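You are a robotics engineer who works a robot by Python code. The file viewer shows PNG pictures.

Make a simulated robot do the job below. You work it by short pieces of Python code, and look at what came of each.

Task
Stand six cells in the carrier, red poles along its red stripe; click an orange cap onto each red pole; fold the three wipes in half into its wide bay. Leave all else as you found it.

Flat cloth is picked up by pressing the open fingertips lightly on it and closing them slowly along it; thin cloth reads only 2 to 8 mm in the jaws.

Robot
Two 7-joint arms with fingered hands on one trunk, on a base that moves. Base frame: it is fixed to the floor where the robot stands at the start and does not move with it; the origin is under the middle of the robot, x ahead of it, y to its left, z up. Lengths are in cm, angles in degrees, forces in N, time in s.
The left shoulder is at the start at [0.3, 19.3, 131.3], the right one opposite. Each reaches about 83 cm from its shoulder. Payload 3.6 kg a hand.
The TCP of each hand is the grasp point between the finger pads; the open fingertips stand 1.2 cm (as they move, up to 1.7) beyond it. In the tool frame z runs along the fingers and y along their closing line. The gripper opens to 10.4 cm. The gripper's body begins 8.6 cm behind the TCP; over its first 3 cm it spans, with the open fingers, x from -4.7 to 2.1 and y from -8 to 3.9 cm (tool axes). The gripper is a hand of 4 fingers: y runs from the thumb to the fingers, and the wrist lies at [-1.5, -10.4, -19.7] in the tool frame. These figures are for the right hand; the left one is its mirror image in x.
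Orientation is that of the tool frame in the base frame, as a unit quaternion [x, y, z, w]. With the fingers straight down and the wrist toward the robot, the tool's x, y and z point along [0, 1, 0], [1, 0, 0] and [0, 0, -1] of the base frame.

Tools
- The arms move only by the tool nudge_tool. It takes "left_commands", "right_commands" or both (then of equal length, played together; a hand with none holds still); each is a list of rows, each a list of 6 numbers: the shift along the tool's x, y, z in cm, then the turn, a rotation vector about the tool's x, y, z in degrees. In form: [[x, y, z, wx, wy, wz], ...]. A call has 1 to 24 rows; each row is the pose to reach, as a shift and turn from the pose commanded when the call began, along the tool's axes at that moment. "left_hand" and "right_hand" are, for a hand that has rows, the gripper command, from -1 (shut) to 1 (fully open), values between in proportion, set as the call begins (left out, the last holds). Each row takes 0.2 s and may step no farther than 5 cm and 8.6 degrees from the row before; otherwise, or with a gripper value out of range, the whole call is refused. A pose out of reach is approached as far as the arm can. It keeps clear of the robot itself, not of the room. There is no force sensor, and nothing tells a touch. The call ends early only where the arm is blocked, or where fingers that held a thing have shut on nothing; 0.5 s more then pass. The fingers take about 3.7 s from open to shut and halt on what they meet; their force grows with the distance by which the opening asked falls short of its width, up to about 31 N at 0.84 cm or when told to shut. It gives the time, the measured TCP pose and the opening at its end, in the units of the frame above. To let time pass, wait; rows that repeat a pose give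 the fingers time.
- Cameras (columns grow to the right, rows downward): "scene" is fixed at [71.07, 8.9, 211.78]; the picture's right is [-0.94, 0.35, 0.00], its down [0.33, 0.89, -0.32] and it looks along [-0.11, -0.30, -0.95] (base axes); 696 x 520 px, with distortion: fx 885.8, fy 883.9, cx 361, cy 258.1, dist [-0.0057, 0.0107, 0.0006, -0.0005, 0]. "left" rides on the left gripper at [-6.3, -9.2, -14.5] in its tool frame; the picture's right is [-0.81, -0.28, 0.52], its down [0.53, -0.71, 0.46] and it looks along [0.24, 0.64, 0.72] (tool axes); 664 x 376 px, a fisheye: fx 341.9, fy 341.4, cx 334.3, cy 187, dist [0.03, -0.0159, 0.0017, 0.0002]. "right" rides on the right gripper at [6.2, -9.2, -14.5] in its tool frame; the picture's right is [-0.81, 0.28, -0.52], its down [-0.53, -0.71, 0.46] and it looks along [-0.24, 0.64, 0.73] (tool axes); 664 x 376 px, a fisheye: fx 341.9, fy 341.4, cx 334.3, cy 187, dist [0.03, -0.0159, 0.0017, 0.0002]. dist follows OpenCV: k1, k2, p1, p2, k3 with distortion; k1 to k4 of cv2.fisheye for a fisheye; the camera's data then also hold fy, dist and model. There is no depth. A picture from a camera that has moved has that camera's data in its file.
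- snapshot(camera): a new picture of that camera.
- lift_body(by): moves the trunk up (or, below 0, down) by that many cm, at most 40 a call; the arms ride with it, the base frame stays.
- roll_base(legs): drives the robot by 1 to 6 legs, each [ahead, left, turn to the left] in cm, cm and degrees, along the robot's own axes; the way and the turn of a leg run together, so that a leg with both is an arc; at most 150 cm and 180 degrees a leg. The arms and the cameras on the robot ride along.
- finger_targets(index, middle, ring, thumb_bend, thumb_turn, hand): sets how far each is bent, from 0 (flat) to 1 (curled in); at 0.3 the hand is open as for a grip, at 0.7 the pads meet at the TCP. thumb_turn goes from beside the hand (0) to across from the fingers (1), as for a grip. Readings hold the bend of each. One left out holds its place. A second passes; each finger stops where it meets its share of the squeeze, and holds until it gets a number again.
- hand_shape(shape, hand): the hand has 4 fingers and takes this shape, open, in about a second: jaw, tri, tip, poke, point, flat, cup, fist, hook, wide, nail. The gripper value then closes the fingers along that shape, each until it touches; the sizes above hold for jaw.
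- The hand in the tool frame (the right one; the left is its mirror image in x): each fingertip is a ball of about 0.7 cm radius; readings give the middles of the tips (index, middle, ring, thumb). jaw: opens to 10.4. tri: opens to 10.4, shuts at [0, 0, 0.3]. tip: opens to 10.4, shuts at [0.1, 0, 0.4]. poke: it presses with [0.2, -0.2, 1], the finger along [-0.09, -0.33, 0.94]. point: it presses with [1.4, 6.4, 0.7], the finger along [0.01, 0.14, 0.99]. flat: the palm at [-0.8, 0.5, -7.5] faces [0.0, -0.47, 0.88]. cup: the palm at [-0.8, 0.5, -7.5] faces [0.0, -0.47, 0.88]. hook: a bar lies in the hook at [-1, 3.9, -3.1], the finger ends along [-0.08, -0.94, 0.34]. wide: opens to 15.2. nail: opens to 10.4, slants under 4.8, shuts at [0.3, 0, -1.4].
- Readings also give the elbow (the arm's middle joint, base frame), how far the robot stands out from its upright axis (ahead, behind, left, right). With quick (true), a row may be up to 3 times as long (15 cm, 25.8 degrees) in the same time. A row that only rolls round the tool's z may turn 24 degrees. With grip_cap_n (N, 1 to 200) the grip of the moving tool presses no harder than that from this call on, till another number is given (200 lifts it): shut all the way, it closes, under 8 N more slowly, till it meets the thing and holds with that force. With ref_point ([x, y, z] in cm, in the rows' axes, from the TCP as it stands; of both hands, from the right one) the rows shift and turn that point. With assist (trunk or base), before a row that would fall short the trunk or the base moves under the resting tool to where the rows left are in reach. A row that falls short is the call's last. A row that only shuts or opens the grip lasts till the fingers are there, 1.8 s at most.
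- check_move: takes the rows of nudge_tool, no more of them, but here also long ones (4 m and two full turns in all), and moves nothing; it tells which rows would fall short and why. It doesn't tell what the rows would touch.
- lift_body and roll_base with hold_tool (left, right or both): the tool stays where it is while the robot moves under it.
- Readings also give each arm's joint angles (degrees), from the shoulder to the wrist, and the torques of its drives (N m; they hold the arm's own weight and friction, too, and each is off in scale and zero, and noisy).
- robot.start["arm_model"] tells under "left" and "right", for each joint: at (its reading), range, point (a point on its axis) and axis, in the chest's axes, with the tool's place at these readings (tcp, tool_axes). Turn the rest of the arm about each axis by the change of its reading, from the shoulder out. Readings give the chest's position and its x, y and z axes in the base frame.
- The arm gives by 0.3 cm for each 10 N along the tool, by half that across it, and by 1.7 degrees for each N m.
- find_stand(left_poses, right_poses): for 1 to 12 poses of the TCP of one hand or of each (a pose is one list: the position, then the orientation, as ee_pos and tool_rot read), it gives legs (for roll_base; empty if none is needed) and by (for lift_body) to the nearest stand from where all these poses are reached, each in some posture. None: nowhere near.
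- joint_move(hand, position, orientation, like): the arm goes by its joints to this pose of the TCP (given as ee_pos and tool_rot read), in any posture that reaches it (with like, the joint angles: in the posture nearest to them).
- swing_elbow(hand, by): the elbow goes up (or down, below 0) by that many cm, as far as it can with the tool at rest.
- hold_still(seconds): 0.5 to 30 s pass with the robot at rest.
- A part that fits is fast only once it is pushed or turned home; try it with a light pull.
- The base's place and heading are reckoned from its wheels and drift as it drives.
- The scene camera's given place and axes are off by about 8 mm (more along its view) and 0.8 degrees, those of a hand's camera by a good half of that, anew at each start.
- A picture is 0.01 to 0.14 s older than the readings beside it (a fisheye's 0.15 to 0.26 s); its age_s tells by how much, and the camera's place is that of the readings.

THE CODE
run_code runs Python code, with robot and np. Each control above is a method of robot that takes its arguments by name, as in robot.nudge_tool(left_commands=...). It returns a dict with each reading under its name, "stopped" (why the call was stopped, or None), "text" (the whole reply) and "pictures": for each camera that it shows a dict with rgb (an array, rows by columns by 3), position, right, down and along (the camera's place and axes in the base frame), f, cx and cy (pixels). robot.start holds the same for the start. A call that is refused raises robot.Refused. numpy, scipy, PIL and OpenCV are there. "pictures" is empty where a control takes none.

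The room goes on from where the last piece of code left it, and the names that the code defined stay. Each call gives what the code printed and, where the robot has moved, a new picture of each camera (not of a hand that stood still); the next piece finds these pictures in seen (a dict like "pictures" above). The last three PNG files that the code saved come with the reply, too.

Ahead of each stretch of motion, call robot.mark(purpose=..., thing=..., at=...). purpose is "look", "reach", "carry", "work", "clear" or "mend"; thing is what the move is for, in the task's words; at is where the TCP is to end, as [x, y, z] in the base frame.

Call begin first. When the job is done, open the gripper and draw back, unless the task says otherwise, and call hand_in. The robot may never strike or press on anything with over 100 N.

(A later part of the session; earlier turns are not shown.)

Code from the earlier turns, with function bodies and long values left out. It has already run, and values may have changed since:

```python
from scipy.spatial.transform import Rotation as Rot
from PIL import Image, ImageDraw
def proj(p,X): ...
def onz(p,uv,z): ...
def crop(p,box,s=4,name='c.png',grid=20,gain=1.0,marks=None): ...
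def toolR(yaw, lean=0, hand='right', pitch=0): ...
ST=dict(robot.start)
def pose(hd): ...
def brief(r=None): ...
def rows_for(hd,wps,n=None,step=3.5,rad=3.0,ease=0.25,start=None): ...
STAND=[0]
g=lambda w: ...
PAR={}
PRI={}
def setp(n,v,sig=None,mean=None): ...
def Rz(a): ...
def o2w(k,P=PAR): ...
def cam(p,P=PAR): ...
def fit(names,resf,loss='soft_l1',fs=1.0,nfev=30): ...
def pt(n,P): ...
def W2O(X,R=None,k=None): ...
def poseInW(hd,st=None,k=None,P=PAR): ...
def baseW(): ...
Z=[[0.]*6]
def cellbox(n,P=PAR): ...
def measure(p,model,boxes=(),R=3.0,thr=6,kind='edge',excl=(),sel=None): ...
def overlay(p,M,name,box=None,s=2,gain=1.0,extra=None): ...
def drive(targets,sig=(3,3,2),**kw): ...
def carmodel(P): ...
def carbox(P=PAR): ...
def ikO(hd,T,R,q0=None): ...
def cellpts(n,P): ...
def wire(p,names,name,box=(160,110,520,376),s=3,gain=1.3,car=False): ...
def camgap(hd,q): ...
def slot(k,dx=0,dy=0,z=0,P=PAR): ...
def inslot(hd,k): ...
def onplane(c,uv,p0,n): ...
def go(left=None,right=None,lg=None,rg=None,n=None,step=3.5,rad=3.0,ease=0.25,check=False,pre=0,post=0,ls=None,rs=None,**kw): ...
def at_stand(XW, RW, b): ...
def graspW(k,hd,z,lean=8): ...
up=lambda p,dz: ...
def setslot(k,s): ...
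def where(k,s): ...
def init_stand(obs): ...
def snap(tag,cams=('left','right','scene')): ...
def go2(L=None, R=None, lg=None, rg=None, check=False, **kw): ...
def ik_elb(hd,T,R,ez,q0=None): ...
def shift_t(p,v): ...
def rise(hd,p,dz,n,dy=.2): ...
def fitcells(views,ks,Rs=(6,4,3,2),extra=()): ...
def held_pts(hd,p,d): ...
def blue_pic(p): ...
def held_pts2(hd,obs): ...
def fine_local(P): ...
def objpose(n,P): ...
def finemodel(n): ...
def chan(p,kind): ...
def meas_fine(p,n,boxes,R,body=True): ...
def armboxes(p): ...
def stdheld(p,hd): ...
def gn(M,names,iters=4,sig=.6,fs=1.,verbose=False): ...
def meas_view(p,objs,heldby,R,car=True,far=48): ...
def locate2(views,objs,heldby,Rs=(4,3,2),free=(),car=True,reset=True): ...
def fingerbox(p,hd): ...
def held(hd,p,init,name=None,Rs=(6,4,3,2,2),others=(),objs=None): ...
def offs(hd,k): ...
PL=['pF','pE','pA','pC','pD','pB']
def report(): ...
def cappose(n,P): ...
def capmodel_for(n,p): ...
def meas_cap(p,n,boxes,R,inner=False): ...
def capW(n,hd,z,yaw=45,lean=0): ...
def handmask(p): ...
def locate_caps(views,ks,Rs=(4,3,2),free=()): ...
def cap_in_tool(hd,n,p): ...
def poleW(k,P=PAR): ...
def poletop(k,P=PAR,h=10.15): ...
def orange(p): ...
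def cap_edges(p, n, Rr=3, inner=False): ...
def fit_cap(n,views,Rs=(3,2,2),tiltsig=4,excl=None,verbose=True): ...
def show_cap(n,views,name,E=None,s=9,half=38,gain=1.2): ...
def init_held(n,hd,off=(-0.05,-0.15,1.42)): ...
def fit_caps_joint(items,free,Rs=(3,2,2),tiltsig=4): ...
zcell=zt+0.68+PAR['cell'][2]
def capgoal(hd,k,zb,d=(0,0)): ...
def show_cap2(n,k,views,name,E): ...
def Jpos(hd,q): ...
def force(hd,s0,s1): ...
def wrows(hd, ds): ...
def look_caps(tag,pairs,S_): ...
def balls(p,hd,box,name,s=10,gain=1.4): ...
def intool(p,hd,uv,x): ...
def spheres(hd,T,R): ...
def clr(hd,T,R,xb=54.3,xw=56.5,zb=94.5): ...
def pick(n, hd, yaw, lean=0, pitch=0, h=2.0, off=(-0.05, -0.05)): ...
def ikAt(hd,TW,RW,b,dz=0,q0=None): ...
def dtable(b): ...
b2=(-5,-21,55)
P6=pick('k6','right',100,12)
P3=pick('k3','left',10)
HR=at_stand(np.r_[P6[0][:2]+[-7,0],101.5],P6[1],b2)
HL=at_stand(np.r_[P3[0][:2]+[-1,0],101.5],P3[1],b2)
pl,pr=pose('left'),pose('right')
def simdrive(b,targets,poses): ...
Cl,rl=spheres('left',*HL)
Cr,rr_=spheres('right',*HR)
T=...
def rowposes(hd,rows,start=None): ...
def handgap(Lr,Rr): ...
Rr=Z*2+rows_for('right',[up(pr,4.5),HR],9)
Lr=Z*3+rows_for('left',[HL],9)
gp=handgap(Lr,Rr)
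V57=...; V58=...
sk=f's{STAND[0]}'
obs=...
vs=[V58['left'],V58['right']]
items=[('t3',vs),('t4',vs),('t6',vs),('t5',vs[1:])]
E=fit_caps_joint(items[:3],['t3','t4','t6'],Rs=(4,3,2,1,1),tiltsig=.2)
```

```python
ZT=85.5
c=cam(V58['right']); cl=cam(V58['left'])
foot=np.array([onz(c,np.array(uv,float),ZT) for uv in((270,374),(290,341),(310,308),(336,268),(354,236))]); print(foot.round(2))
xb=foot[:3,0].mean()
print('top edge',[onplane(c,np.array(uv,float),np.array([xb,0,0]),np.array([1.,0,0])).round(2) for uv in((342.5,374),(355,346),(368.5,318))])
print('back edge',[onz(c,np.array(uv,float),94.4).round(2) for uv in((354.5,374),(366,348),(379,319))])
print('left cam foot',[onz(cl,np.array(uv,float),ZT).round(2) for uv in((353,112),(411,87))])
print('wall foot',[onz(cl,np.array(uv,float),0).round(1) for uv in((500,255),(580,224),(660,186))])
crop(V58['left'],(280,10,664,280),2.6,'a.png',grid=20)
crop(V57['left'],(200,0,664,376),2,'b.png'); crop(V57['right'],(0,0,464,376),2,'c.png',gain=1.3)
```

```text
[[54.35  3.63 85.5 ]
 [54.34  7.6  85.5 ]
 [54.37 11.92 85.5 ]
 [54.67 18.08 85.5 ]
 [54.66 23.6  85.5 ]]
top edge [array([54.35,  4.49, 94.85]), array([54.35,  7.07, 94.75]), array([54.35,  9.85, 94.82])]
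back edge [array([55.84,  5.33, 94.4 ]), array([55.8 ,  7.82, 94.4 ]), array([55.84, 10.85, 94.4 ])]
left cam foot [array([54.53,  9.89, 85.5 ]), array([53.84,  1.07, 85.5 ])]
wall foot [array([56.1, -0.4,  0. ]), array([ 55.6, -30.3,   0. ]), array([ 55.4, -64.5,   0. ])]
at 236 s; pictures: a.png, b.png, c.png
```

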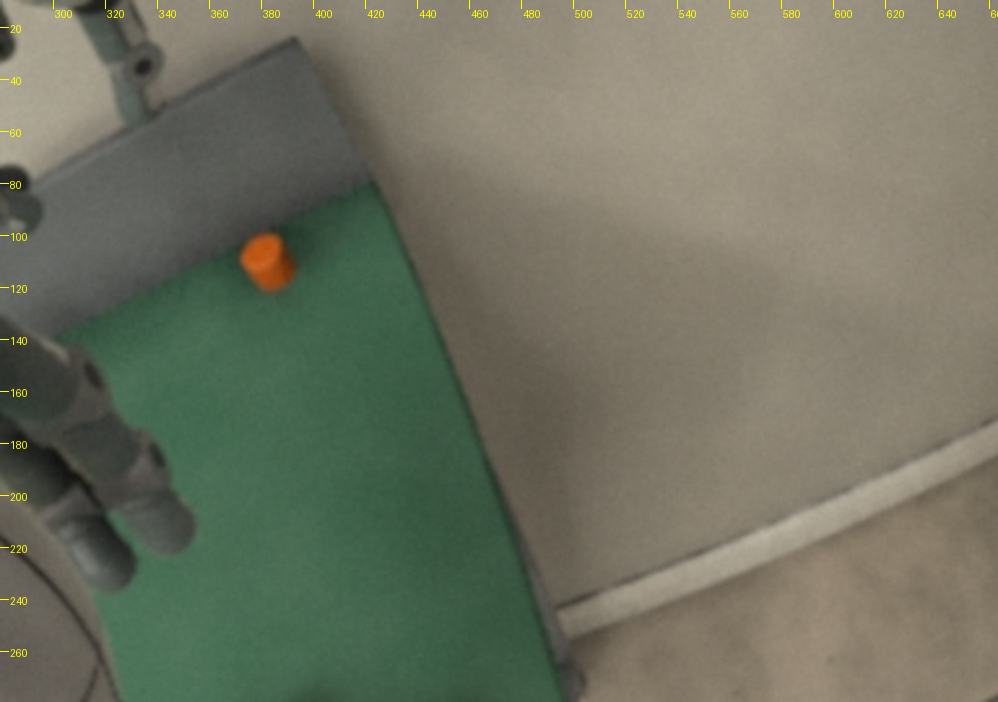

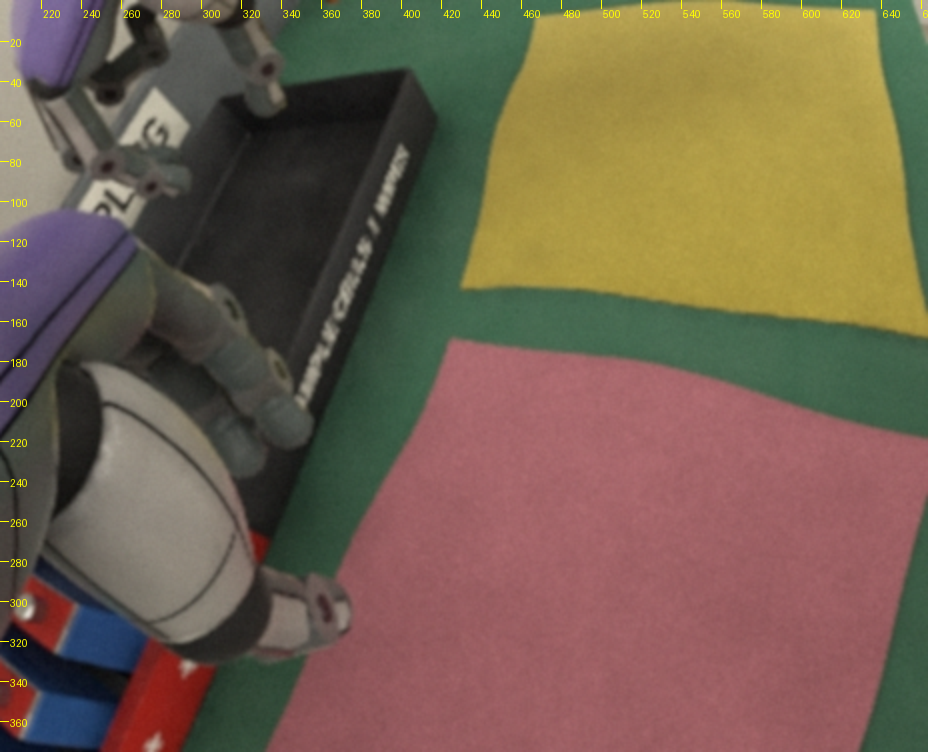

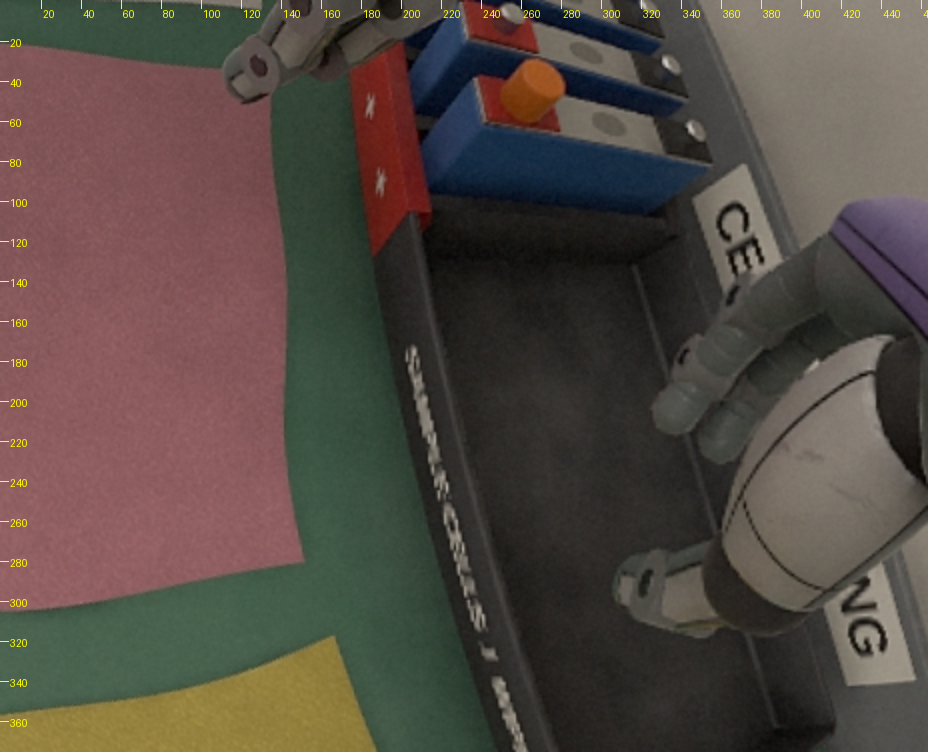

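```python
for k in '346': PAR['k'+k]=PAR['t'+k][:2].copy()
def pick(n,hd,yaw,lean=0,pitch=0,h=2.0,off=(-.05,-.02)):
    R=toolR(yaw,lean,hd,pitch); return np.r_[PAR[n][:2],ZT+h-.55]-R@np.array([off[0],off[1],.55]),R
ZT=85.52
P6=pick('k6','right',100,13,h=1.85); P3=pick('k3','left',12,h=1.85)
print(clr('right',*P6,xb=54.35,xw=57,zb=94.8))
G6,G3=W2O(*P6),W2O(*P3)
wl=[up(G3,5),G3]; wr=[shift_t(G6,(0,0,-6)),G6]
Lr=rows_for('left',wl,10,ease=.35); Rr=rows_for('right',wr,10,ease=.35); print(handgap(Lr,Rr))
Rm,tm=o2w(STAND[0])
print([clr('right',Rm@T+tm if False else poseW_[0],poseW_[1],xb=54.35,xw=57,zb=94.8)[0] for poseW_ in [(poseInW('right')[0]+poseInW('right')[1]@np.array(r[:3]),poseInW('right')[1]@Rot.from_rotvec(np.radians(r[3:])).as_matrix()) for r in Rr]])
if go2(Lr,Rr,check=True):
    robot.mark(purpose='reach',thing='orange caps',at=[float(x) for x in G6[0]])
    go2(Lr,Rr); brief()
    V59=snap('preK2',('left','right')); vs=[V59['left'],V59['right']]
    for k in '36': PAR['t'+k]=np.r_[PAR['k'+k],ZT,0,0]
    E=fit_caps_joint([('t6',vs),('t3',vs)],['t6','t3'],Rs=(4,3,2,1,1),tiltsig=.2)
    show_cap('t6',vs,'a.png',E[:2],s=7,half=50); show_cap('t3',vs,'b.png',E[2:],s=7,half=50)
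    for n,hd in(('t6','right'),('t3','left')):
        Rc,t=cap_in_tool(hd,n,vs[0]); print(hd,'bottom',t.round(2),'at grip height',(t+Rc[:,2]*1.45).round(2))
```

```text
(np.float64(0.85), 10, np.float64(2.23), np.float64(0.29))
[ 9.5 10.1 10.8 11.6 12.4 13.  13.5 13.7 13.9 13.9]
[np.float64(9.52), np.float64(8.57), np.float64(7.14), np.float64(5.51), np.float64(4.3), np.float64(2.79), np.float64(1.59), np.float64(1.2), np.float64(0.95), np.float64(0.85)]
10 rows: every row is in reach
t 239.7 stopped None base [28.55, 10.95, -43.9] out [56.0, 26.0, 30.0, 49.0] chest [27.28, 12.42, 131.67] trunk [-53.8, -0.2]
  left [47.6, -22.46, 87.91] [1.0, 0.01, 0.002, 0.003] w 3.6 q [42.5, 14.0, -70.9, 96.5, 21.2, -62.3, 29.1] elb [59.2, 15.1, 107.0]
  right [43.68, -46.91, 88.06] [0.708, 0.697, -0.079, 0.083] w 3.68 q [37.1, 48.0, -40.3, 77.0, 66.6, -43.2, -38.0] elb [9.7, -27.9, 113.5]
{'t6': array([51.07,  5.28, 85.59,  0.01, -0.03]), 't3': array([25.88,  4.18, 85.83, -0.03, -0.09])} 83 0.32
Traceback (most recent call last):
  File "code123", line 19, in <module>
    show_cap('t6',vs,'a.png',E[:2],s=7,half=50); show_cap('t3',vs,'b.png',E[2:],s=7,half=50)
    ~~~~~~~~^^^^^^^^^^^^^^^^^^^^^^^^^^^^^^^^^^^
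  File "code91", line 51, in show_cap
    Image.fromarray(np.hstack(ims)).save(name)
                    ~~~~~~~~~^^^^^
ValueError: all the input array dimensions except for the concatenation axis must match exactly, but along dimension 0, the array at index 0 has size 693 and the array at index 1 has size 700
at 240 s; pictures: scene, right, left, a.png
```

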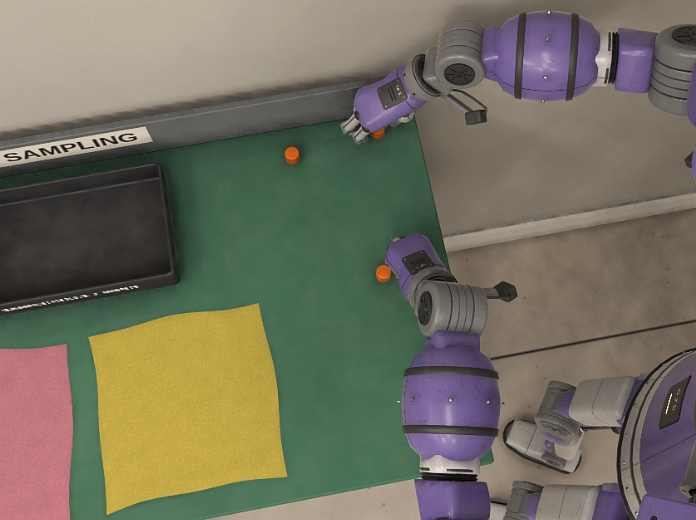

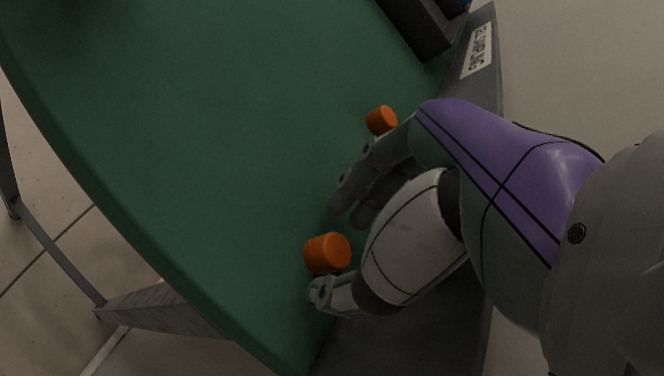

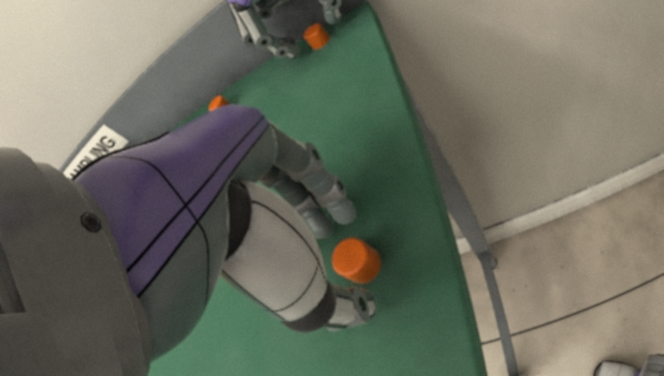

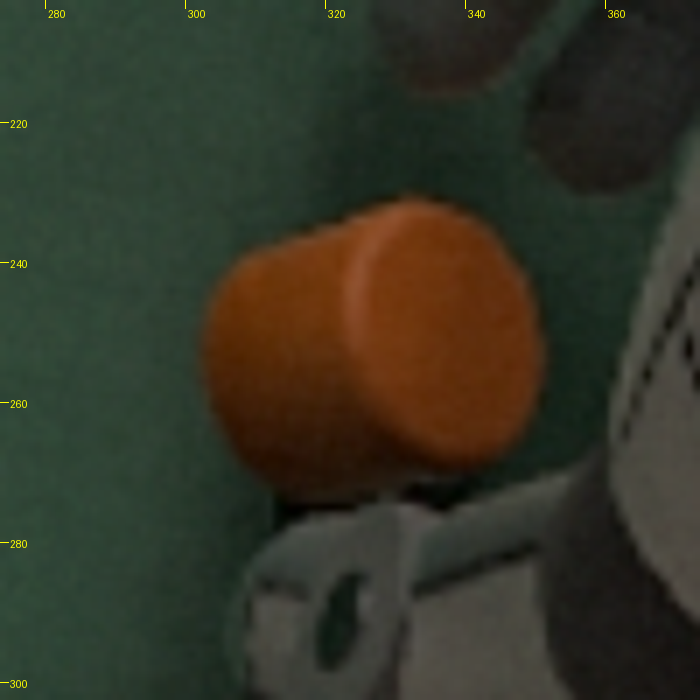

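```python
def show_cap(n,views,name,E=None,s=9,half=38,gain=1.2):
    ims=[]
    for p in views:
        c=cam(p); Rc,tc=cappose(n,PAR); u,v=np.floor(proj(c,[tc+Rc@[0,0,.8]])[0]).astype(int); box=(u-half,v-half,u+half,v+half)
        I=crop(p,box,s,name,gain=gain); d=ImageDraw.Draw(I); f=capmodel_for(n,p)
        for uu,vv in proj(c,f(PAR)[0]):
            X=(uu-box[0]+.5)*s;Y=(vv-box[1]+.5)*s; d.ellipse([X-2,Y-2,X+2,Y+2],fill=(0,255,255))
        for pp,_,_,out in (E or []):
            if pp is p:
                for o in out:
                    X=(o[1][0]-box[0]+.5)*s;Y=(o[1][1]-box[1]+.5)*s; d.ellipse([X-2,Y-2,X+2,Y+2],fill=(255,0,255))
        ims.append(np.array(I))
    Image.fromarray(np.hstack(ims)).save(name)
V59=snap('preK2b',('left','right')); vs=[V59['left'],V59['right']]
setp('u3',PAR['k3'].copy(),[1,1]); setp('u6',PAR['k6'].copy(),[1,1]); zt_keep=PAR['zt'].copy(); PAR['zt']=np.array([85.55])
E=fit_caps_joint([('u6',vs),('u3',vs[:1])],['u6','u3'],Rs=(4,3,2,1,1))
show_cap('u6',vs,'a.png',E[:2],s=7,half=50); show_cap('u3',vs[:1],'b.png',E[2:],s=7,half=50)
for n,hd in(('u6','right'),('u3','left')):
    Rc,t=cap_in_tool(hd,n,vs[0]); print(hd,poseInW(hd)[0].round(2),'bottom',t.round(2),'at grip height',(t+Rc[:,2]*1.45).round(2),ST[hd+'_fingertips'])
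PAR['zt']=zt_keep
```

```text
{'u6': array([51.1 ,  5.32]), 'u3': array([26.01,  4.32])} 85 0.33
right [50.89  5.48 88.06] bottom [ 0.4  -0.21  2.48] at grip height [ 0.07 -0.2   1.07] [[0.94, 2.53, 0.48], [-0.87, 2.63, 0.38], [-2.48, -0.68, -5.52], [0.03, -2.72, 0.32]]
left [26.14  4.71 87.91] bottom [-0.36 -0.22  2.36] at grip height [-0.35 -0.21  0.91] [[-0.86, 2.72, 0.32], [0.94, 2.64, 0.38], [2.54, -0.64, -5.58], [-0.03, -2.83, 0.36]]
at 240 s; pictures: a.png, b.png
```

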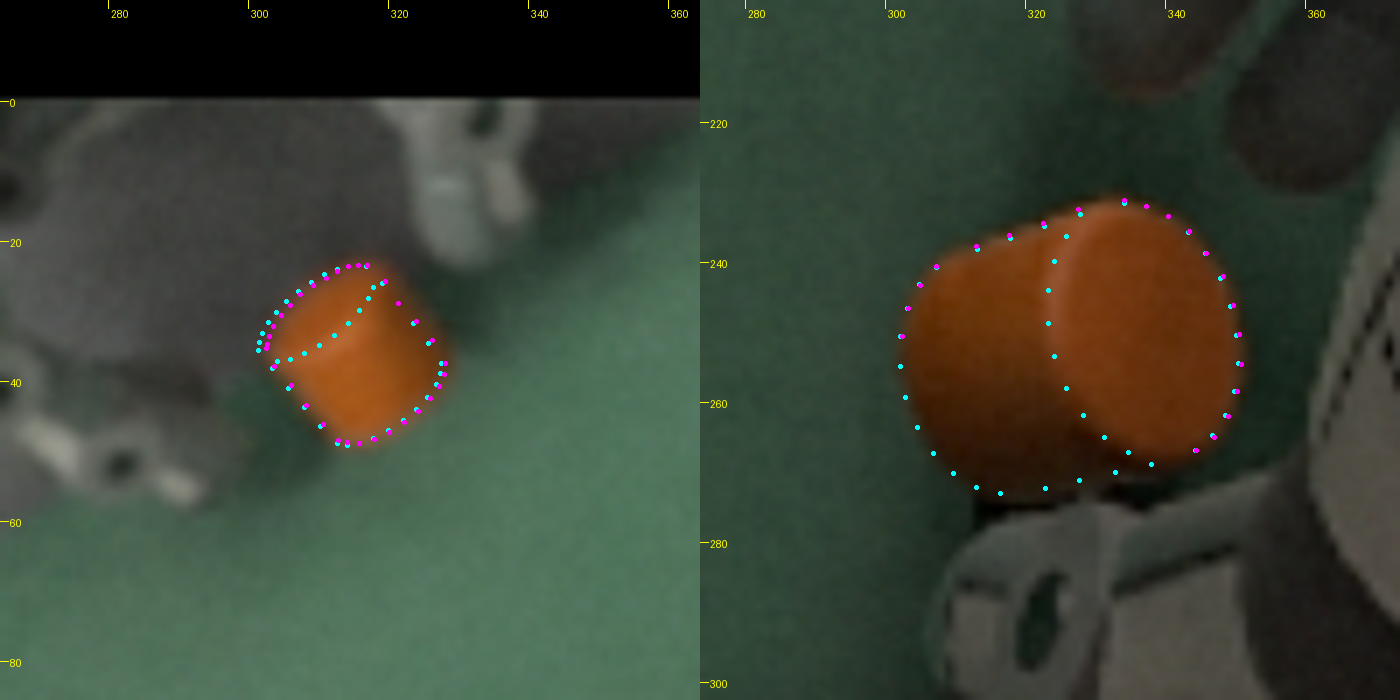

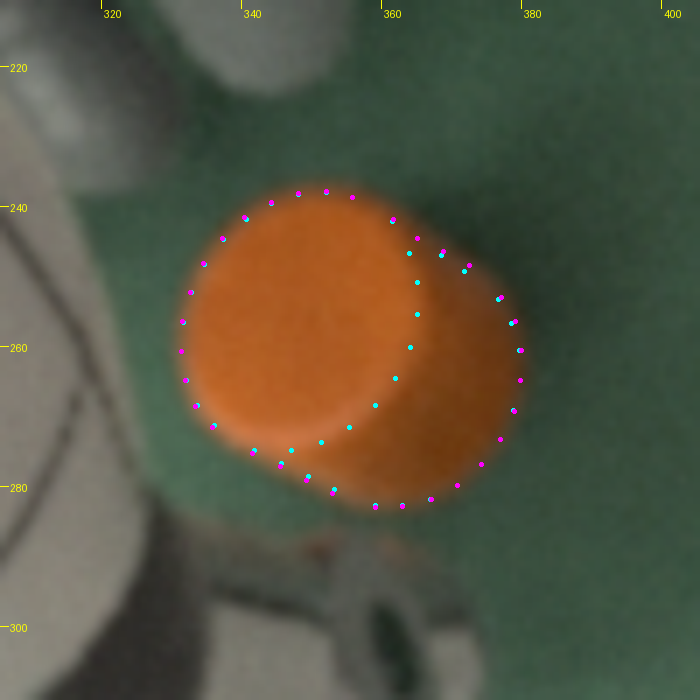

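```python
go2([[-.3,-.1,.42,0,0,0]]*5,[[.12,-.1,.55,0,0,0]]*5,lg=-1,rg=-1,grip_cap_n=12); brief()
V60=snap('gripK2',('left','right')); vs=[V60['left'],V60['right']]
for k in '36': PAR['t'+k]=np.r_[PAR['u'+k],85.55,0,0]
E=fit_caps_joint([('t6',vs),('t3',vs[:1])],['t6','t3'],Rs=(3,2,1,1),tiltsig=3)
show_cap('t6',vs,'a.png',E[:2],s=7,half=50); show_cap('t3',vs[:1],'b.png',E[2:],s=7,half=50)
for n,hd in(('t6','right'),('t3','left')):
    Rc,t=cap_in_tool(hd,n,vs[0]); print(hd,poseInW(hd)[0].round(2),'bottom',t.round(2),'at grip height',(t+Rc[:,2]*1.45).round(2),ST[hd+'_fingertips'])
```

```text
t 241.2 stopped None base [28.55, 10.95, -43.9] out [56.0, 26.0, 30.0, 49.0] chest [27.29, 12.42, 131.67] trunk [-53.8, -0.2]
  left [47.3, -22.34, 87.49] [1.0, 0.01, 0.002, 0.003] w 1.4 q [41.9, 13.8, -71.1, 96.2, 20.5, -62.0, 29.4] elb [58.9, 15.2, 106.8]
  right [43.59, -46.89, 87.47] [0.708, 0.697, -0.08, 0.083] w 1.36 q [36.8, 47.6, -40.3, 76.1, 66.8, -42.5, -38.8] elb [9.8, -27.7, 113.3]
{'t6': array([51.09,  5.37, 85.59,  1.39, -2.06]), 't3': array([26.22,  4.35, 85.54,  0.72, -2.79])} 65 0.18
right [50.88  5.38 87.47] bottom [ 0.23 -0.06  1.87] at grip height [-0.04 -0.08  0.45] [[0.94, 1.27, 0.39], [-0.84, 1.45, 0.34], [-2.53, -0.71, -5.81], [-0.04, -1.47, 0.26]]
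left [26.08  4.39 87.49] bottom [-0.07  0.12  1.95] at grip height [-0.07  0.06  0.5 ] [[-0.88, 1.43, 0.4], [0.92, 1.48, 0.4], [2.5, -0.69, -5.9], [-0.02, -1.37, 0.3]]
at 241 s; pictures: scene, right, left, a.png, b.png
```

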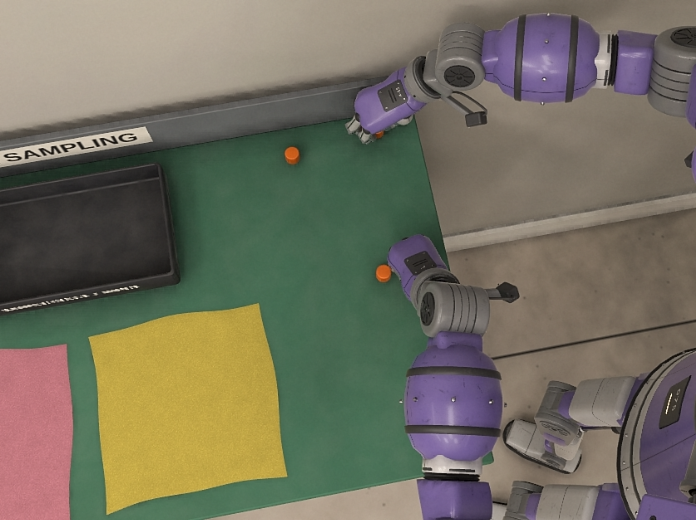

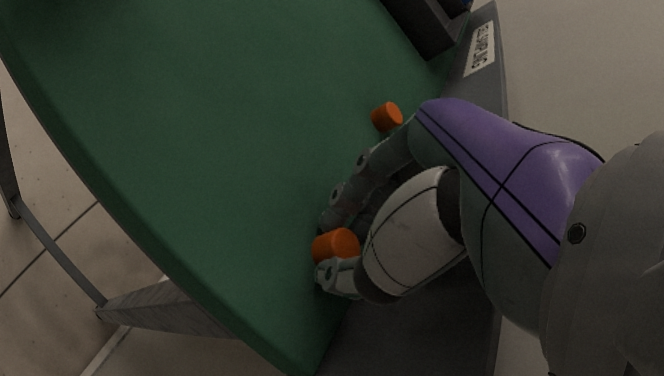

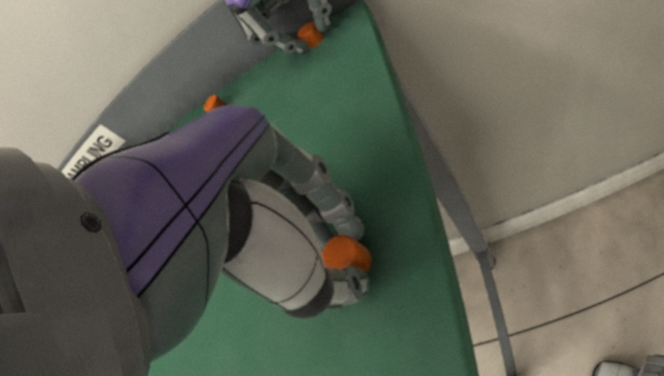

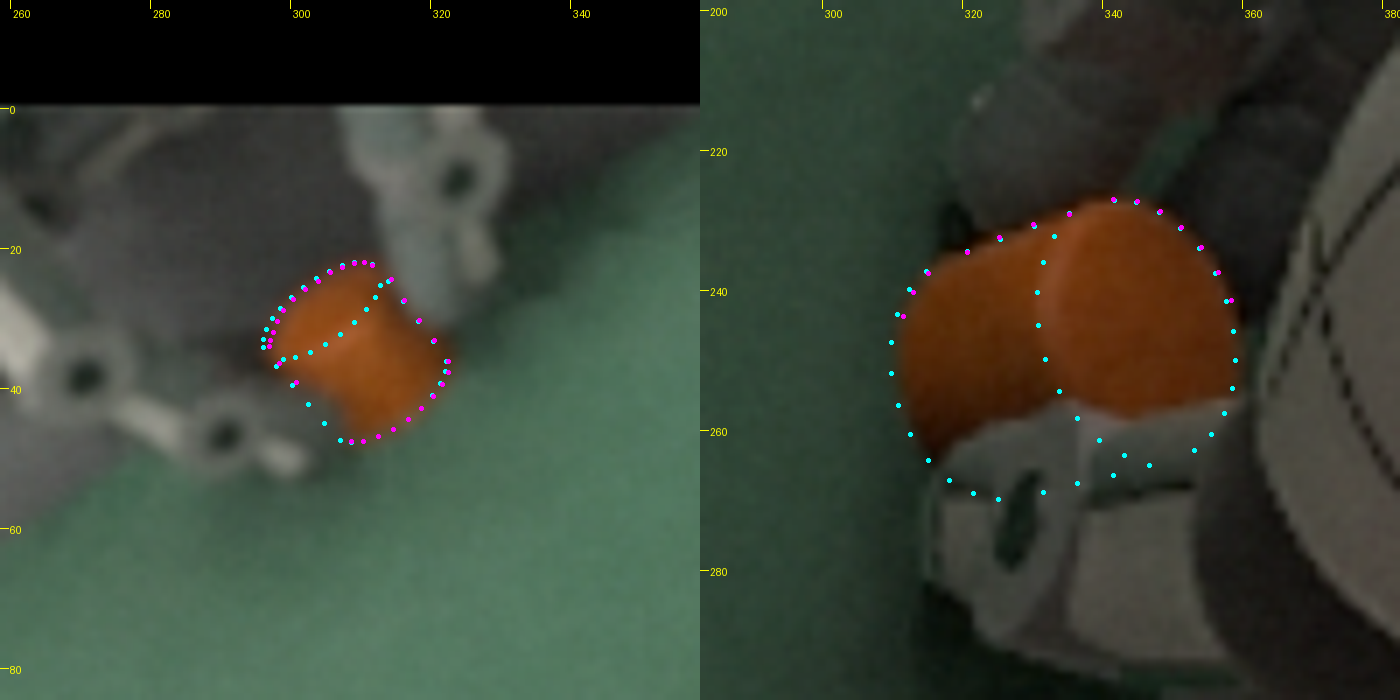

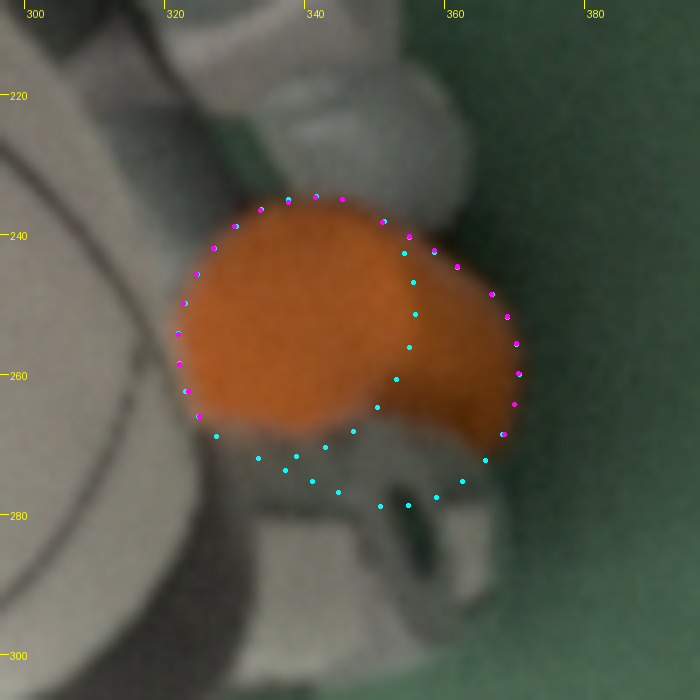

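```python
bK=(-16,84,0)
TR=at_stand(np.r_[poleW(2)[:2],102],toolR(45,12,'right'),bK); TL=at_stand(np.r_[poleW(5)[:2],102],toolR(-45,0,'left'),bK)
pl,pr=pose('left'),pose('right')
Rr=rows_for('right',[shift_t(pr,(0,0,-7)),TR],13); Lr=rows_for('left',[up(pl,6),TL],13); gp=handgap(Lr,Rr); print(gp)
simdrive(baseW(),[(-23,2,10),bK],{'left':TL,'right':TR})
if gp.min()>2 and go2(Lr,Rr,check=True):
    robot.mark(purpose='carry',thing='orange caps',at=[float(x) for x in W2O(np.r_[poleW(2)[:2],97.7],np.eye(3))[0]])
    go2(Lr,Rr); brief()
    V61=snap('liftK2',('left','right'))
    if not ST['stopped'] and min(ST['left_width'],ST['right_width'])>.8:
        drive([(-23,2,10),bK]); brief(); print(baseW())
        V62=snap('atK2p',('left','right'))
```

```text
[13.7 13.4 13.3 13.2 12.  10.6  9.3  7.9  6.6  5.5  4.7  4.4  4.2]
hands max X 42.5 base-table 14.7 base-leg 30.1
13 rows: every row is in reach
t 245.0 stopped None base [28.55, 10.95, -43.9] out [58.0, 26.0, 41.0, 39.0] chest [27.3, 12.41, 131.66] trunk [-53.8, -0.2]
  left [71.46, -20.79, 101.85] [1.0, 0.01, 0.001, 0.003] w 1.36 q [62.0, 30.9, -55.4, 87.0, 60.1, -64.6, -1.0] elb [69.1, 18.2, 117.0]
  right [61.94, -30.65, 101.93] [0.696, 0.71, -0.074, 0.076] w 1.24 q [54.8, 26.3, -47.6, 94.0, 41.3, -72.2, -2.3] elb [23.6, -27.3, 113.7]
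legs [[-4.43, 30.45, -46.99], [14.14, 81.18, -10.0]] stopped None
t 255.3 stopped None base [134.65, 4.96, -99.6] out [58.0, 26.0, 41.0, 39.0] chest [135.13, 6.61, 131.66] trunk [-53.8, -0.2]
  left [132.22, -48.55, 101.83] [0.888, -0.46, -0.001, 0.003] w 1.44 q [62.0, 30.8, -55.4, 86.9, 60.0, -64.6, -1.0] elb [163.2, -24.8, 116.99]
  right [118.79, -46.16, 101.93] [0.948, 0.301, -0.102, 0.031] w 1.36 q [54.8, 26.3, -47.6, 94.1, 41.3, -72.2, -2.3] elb [100.0, -12.5, 113.7]
[-17.24  85.     1.29]
at 255 s; pictures: scene, right, left
```

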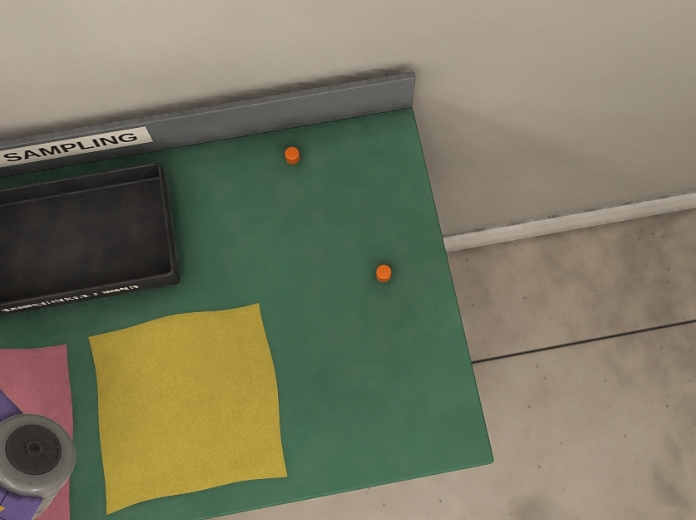

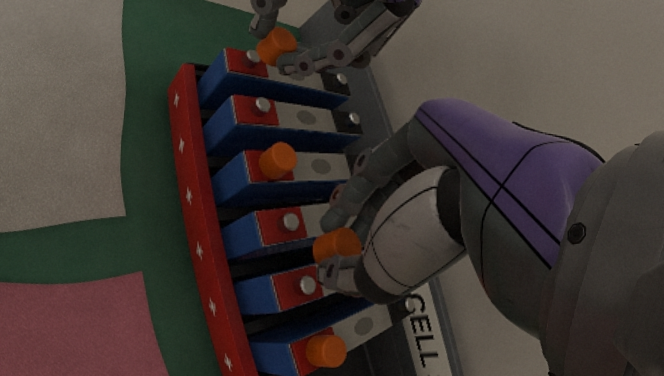

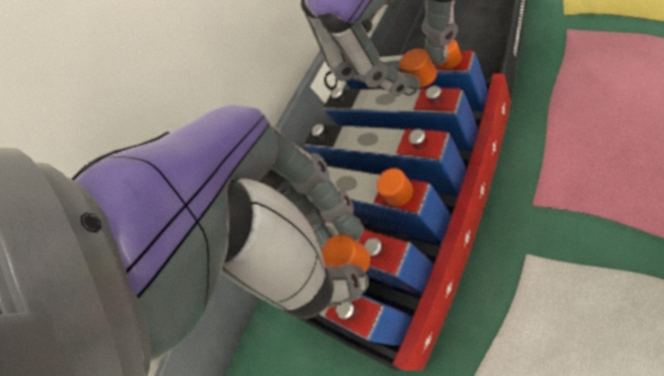

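```python
CAPPED=[1,4]
def meas_view(p,objs,heldby,R,car=True,far=48):
    B=carbox()+sum([cellbox(n) for n in objs],[])+sum([stdheld(p,hd) for hd in heldby],[])+(armboxes(p) if p['cam']!='scene' else []); M=[]
    B+=[(np.eye(3),np.r_[poleW(k)[:2],zcell+1.2],np.array([1.12,1.12,.95])) for k in CAPPED]
    for hd in HOLD:
        T,R_=poseInW(hd,p['st'],p['stand']); B.append((R_,T+R_@[0,0,1.05],np.array([1.2,1.2,1.])))
    for n in objs:
        if p['cam']=='scene' or np.linalg.norm(objpose(n,PAR)[1]+[0,0,9]-cam(p)['position'])<far: M+=meas_fine(p,n,B,R,body=n[0]=='t')
    if car:
        m=measure(p,carmodel,B,R=R,thr=4)
        if m: m['dep']=['car','card','zt']; m['sig']=1.0; M.append(m)
    return M
HOLD=['left','right']
sk=f's{STAND[0]}'; vs=[V62['left'],V62['right']]
obs=[(V62['left'],{2:(433,93),3:(418,136),5:(373,246),6:(345,310)}),(V62['right'],{6:(253,57),5:(263,104),3:(291,221),2:(308,285)})]
fit([sk],lambda P:np.concatenate([(proj(cam(p,P),[poletop(k,P,10.03) for k in d])-np.array(list(d.values()))).ravel()/1.5 for p,d in obs])); print(baseW())
M=locate2(vs,PL,[],Rs=(4,3,2),free=(),car=False)
old={n:PAR[n].copy() for n in PL}
for n in PL: PRI[n]=(PAR[n].copy(),np.array([.08,.08,.4]))
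M=locate2(vs,PL,[],Rs=(2,2),free=PL,car=False); print([(PAR[n]-old[n]).round(2) for n in PL])
T,R=poseInW('right'); PAR['h1']=np.r_[T+R@[.23,-.06,1.87],0,0]; T,R=poseInW('left'); PAR['h2']=np.r_[T+R@[-.07,.05,1.95],0,0]
E=fit_caps_joint([('h1',vs),('h2',vs)],['h1','h2'],Rs=(3,2,1,.5,.5),tiltsig=5)
show_cap('h1',vs,'a.png',E[:2],s=7,half=50); show_cap('h2',vs,'b.png',E[2:],s=7,half=50)
for n,hd in(('h1','right'),('h2','left')):
    Rc,t=cap_in_tool(hd,n,vs[0]); print(hd,poseInW(hd)[0].round(2),'bottom',t.round(2),'axis',Rc[:,2].round(3))
overlay(V62['right'],M,'c.png',(150,20,420,376),2.6,gain=1.3)
```

```text
[-17.61  84.91   1.4 ]
n 341 median px 0.253
stand [1.4  2.   1.65] base [-17.66  84.81   1.5 ]
n 340 median px 0.201
n 341 median px 0.205
stand [1.42 1.98 1.62] base [-17.65  84.83   1.47]
[array([-0.04,  0.04,  0.25]), array([-0.02,  0.03,  0.01]), array([-0.03,  0.02,  0.1 ]), array([ 0.11, -0.04, -0.09]), array([-0.02, -0.01,  0.02]), array([-0.  , -0.03,  0.02])]
{'h1': array([ 35.65,  78.91, 100.17,  -1.56,   0.96]), 'h2': array([ 35.43,  92.6 , 100.04,  -0.8 ,  -1.13])} 89 0.14
right [ 35.56  79.08 101.93] bottom [ 0.2  -0.06  1.76] axis [-0.2   0.03 -0.98]
left [ 35.33  92.72 101.83] bottom [-0.02  0.14  1.79] axis [-0.   -0.02 -1.  ]
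at 255 s; pictures: a.png, b.png, c.png
```

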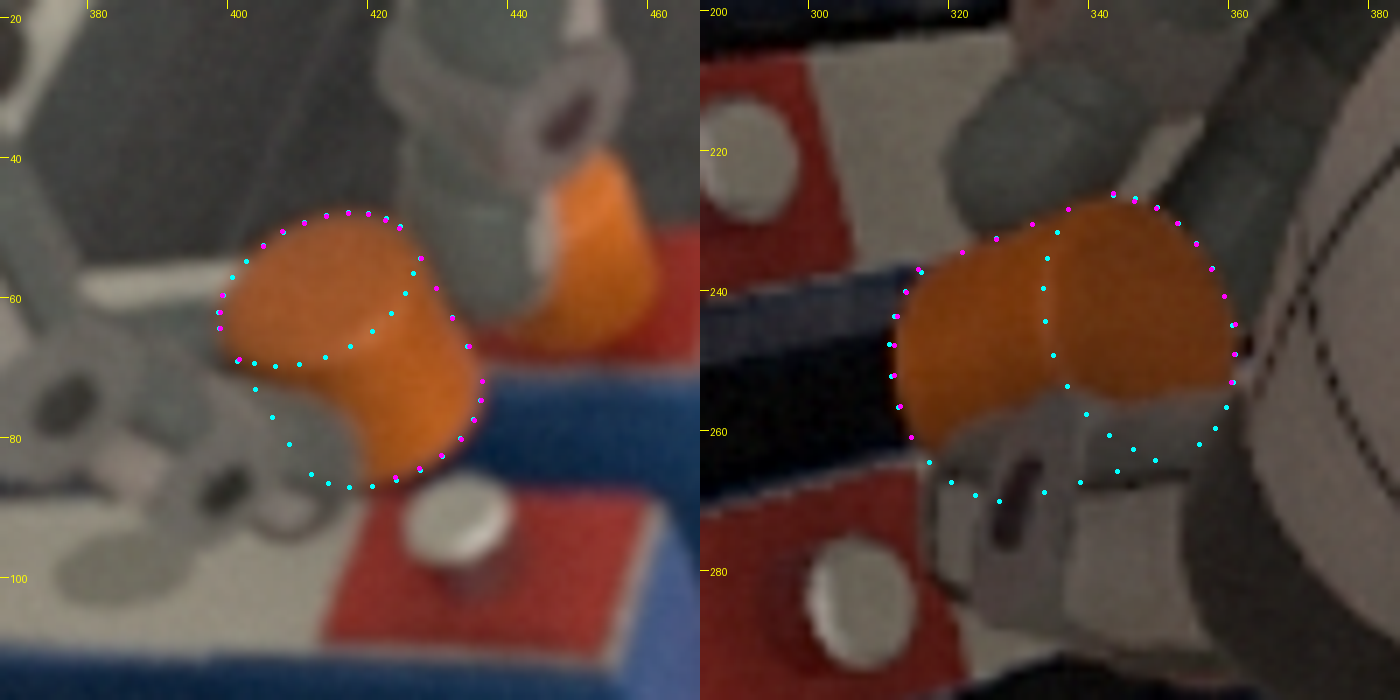

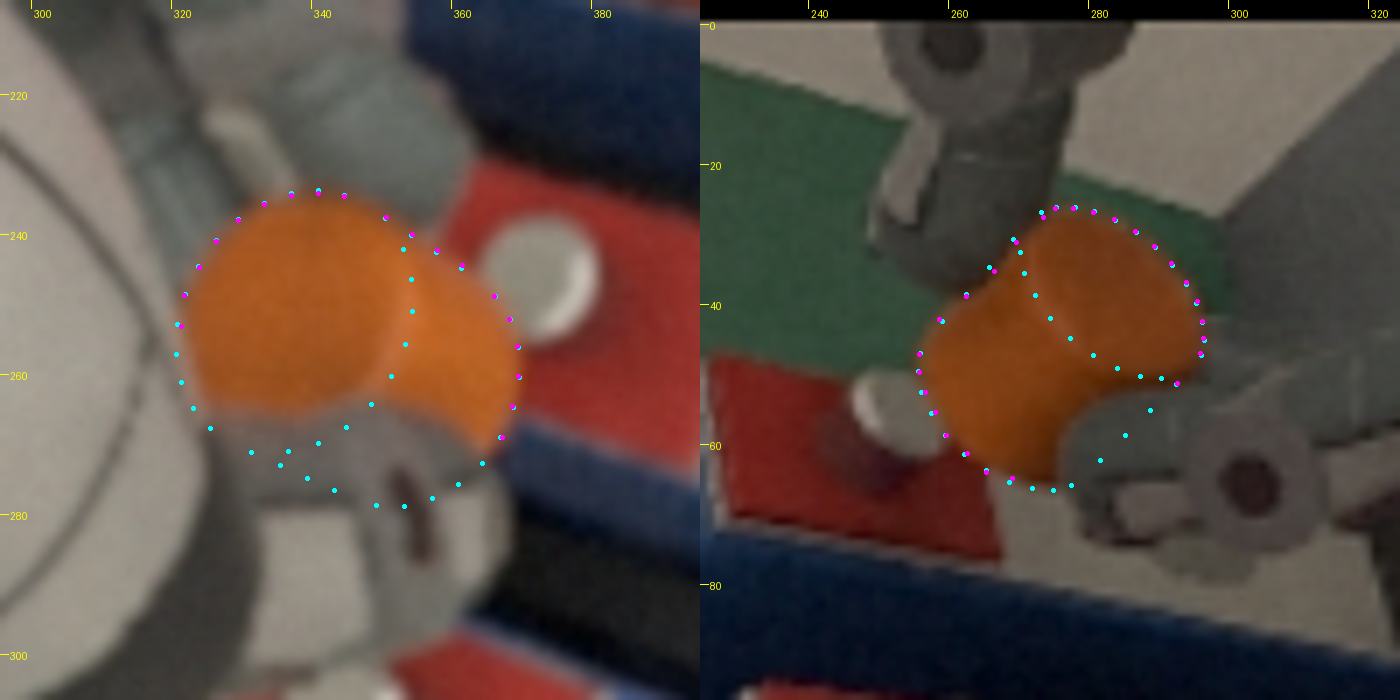

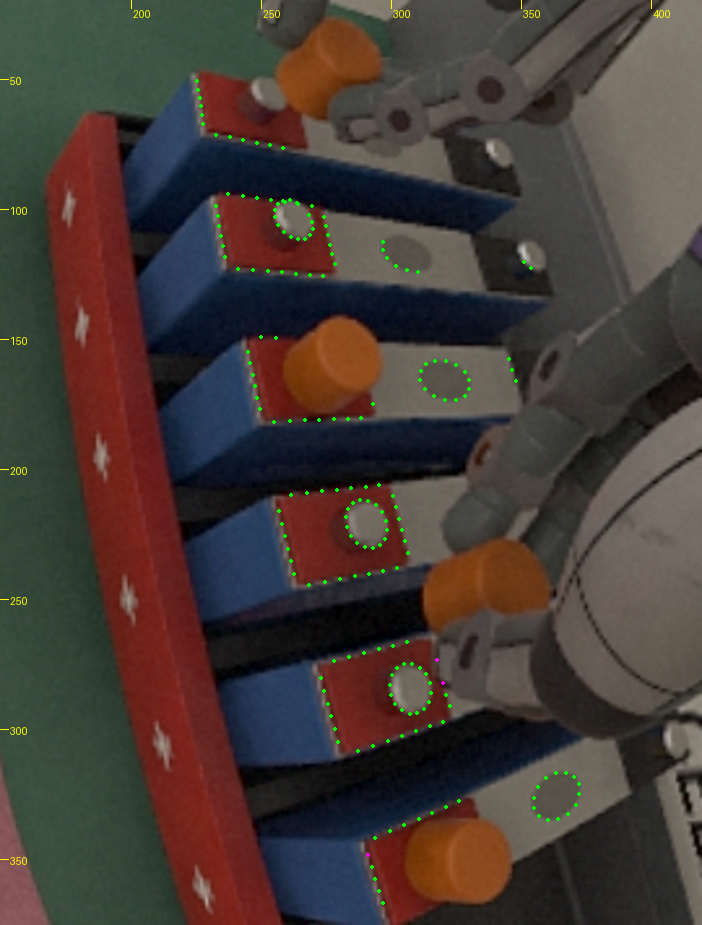

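```python
S_=dict(ST)
dL=np.r_[poleW(5)[:2],96.85]-PAR['h2'][:3]; dR=np.r_[poleW(2)[:2],96.85]-PAR['h1'][:3]; print(dL,dR)
fr=[(.3,.12),(.7,.38),(.95,.7),(1,.93),(1,1)]
Lr=wrows('left',[dL*[a,a,b] for a,b in fr]); Rr=wrows('right',[dR*[a,a,b] for a,b in fr])
if go2(Lr,Rr,check=True):
    go2(Lr,Rr); brief()
    for n,hd in(('h1','right'),('h2','left')): PAR[n][:3]+=poseInW(hd)[0]-poseInW(hd,S_)[0]
    S0=dict(ST)
    def look_caps(tag,pairs,S_,Rs=(2,1,.5,.5)):
        for hd in('left','right'): print(hd,'moved',(poseInW(hd)[0]-poseInW(hd,S_)[0]).round(2),'z',poseInW(hd)[0][2].round(2),force(hd,S0,ST)[0],ST[hd+'_fingertips'])
        V=snap(tag,('left','right')); vs=[V['left'],V['right']]
        M=locate2(vs,PL,[],Rs=(3,2,2),free=(),car=False)
        E=fit_caps_joint([(n,vs) for n,hd,k in pairs],[n for n,hd,k in pairs],Rs=Rs,tiltsig=1.5)
        for j,(n,hd,k) in enumerate(pairs):
            show_cap2(n,k,vs,'ab'[j]+'.png',E[2*j:2*j+2]); print(hd,cap_in_tool(hd,n,vs[0])[1],'cap-pole',(PAR[n][:3]-np.r_[poleW(k)[:2],zcell]).round(2))
        return V
    PAIR=[('h1','right',2),('h2','left',5)]
    V63=look_caps('hoverK2',PAIR,S_,Rs=(1.5,1,.5,.5))
```

```text
[ 1.39 -1.79 -3.19] [ 1.03 -1.72 -3.32]
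5 rows: every row is in reach
t 256.7 stopped None base [134.63, 4.96, -99.6] out [60.0, 26.0, 39.0, 40.0] chest [135.02, 6.67, 131.66] trunk [-53.8, -0.2]
  left [130.1, -49.65, 99.25] [0.888, -0.46, 0.001, 0.007] w 1.44 q [61.4, 26.3, -56.6, 80.3, 58.0, -60.9, -3.1] elb [160.8, -25.0, 116.1]
  right [116.79, -46.93, 99.25] [0.948, 0.299, -0.104, 0.036] w 1.4 q [52.8, 27.2, -47.5, 90.0, 41.4, -67.0, -5.9] elb [99.7, -11.6, 113.1]
left moved [ 1.49 -1.87 -2.58] z 99.25 [0. 0. 0.] [[-0.79, 1.31, 0.43], [0.92, 1.48, 0.4], [2.51, -0.47, -6.52], [-0.02, -1.37, 0.3]]
right moved [ 1.14 -1.81 -2.68] z 99.25 [0. 0. 0.] [[0.89, 1.21, 0.4], [-0.84, 1.41, 0.33], [-2.52, -0.37, -6.58], [-0.1, -1.41, 0.23]]
n 272 median px 0.244
n 272 median px 0.241
stand [1.53 1.94 1.7 ] base [-17.62  84.93   1.55]
{'h1': array([36.83, 77.31, 97.48, -0.07,  0.56]), 'h2': array([36.87, 90.94, 97.55,  1.04,  0.17])} 83 0.19
right [ 0.22 -0.06  1.77] cap-pole [0.15 0.11 2.06]
left [-0.07  0.09  1.7 ] cap-pole [0.05 0.12 2.14]
at 257 s; pictures: scene, right, left, a.png, b.png
```

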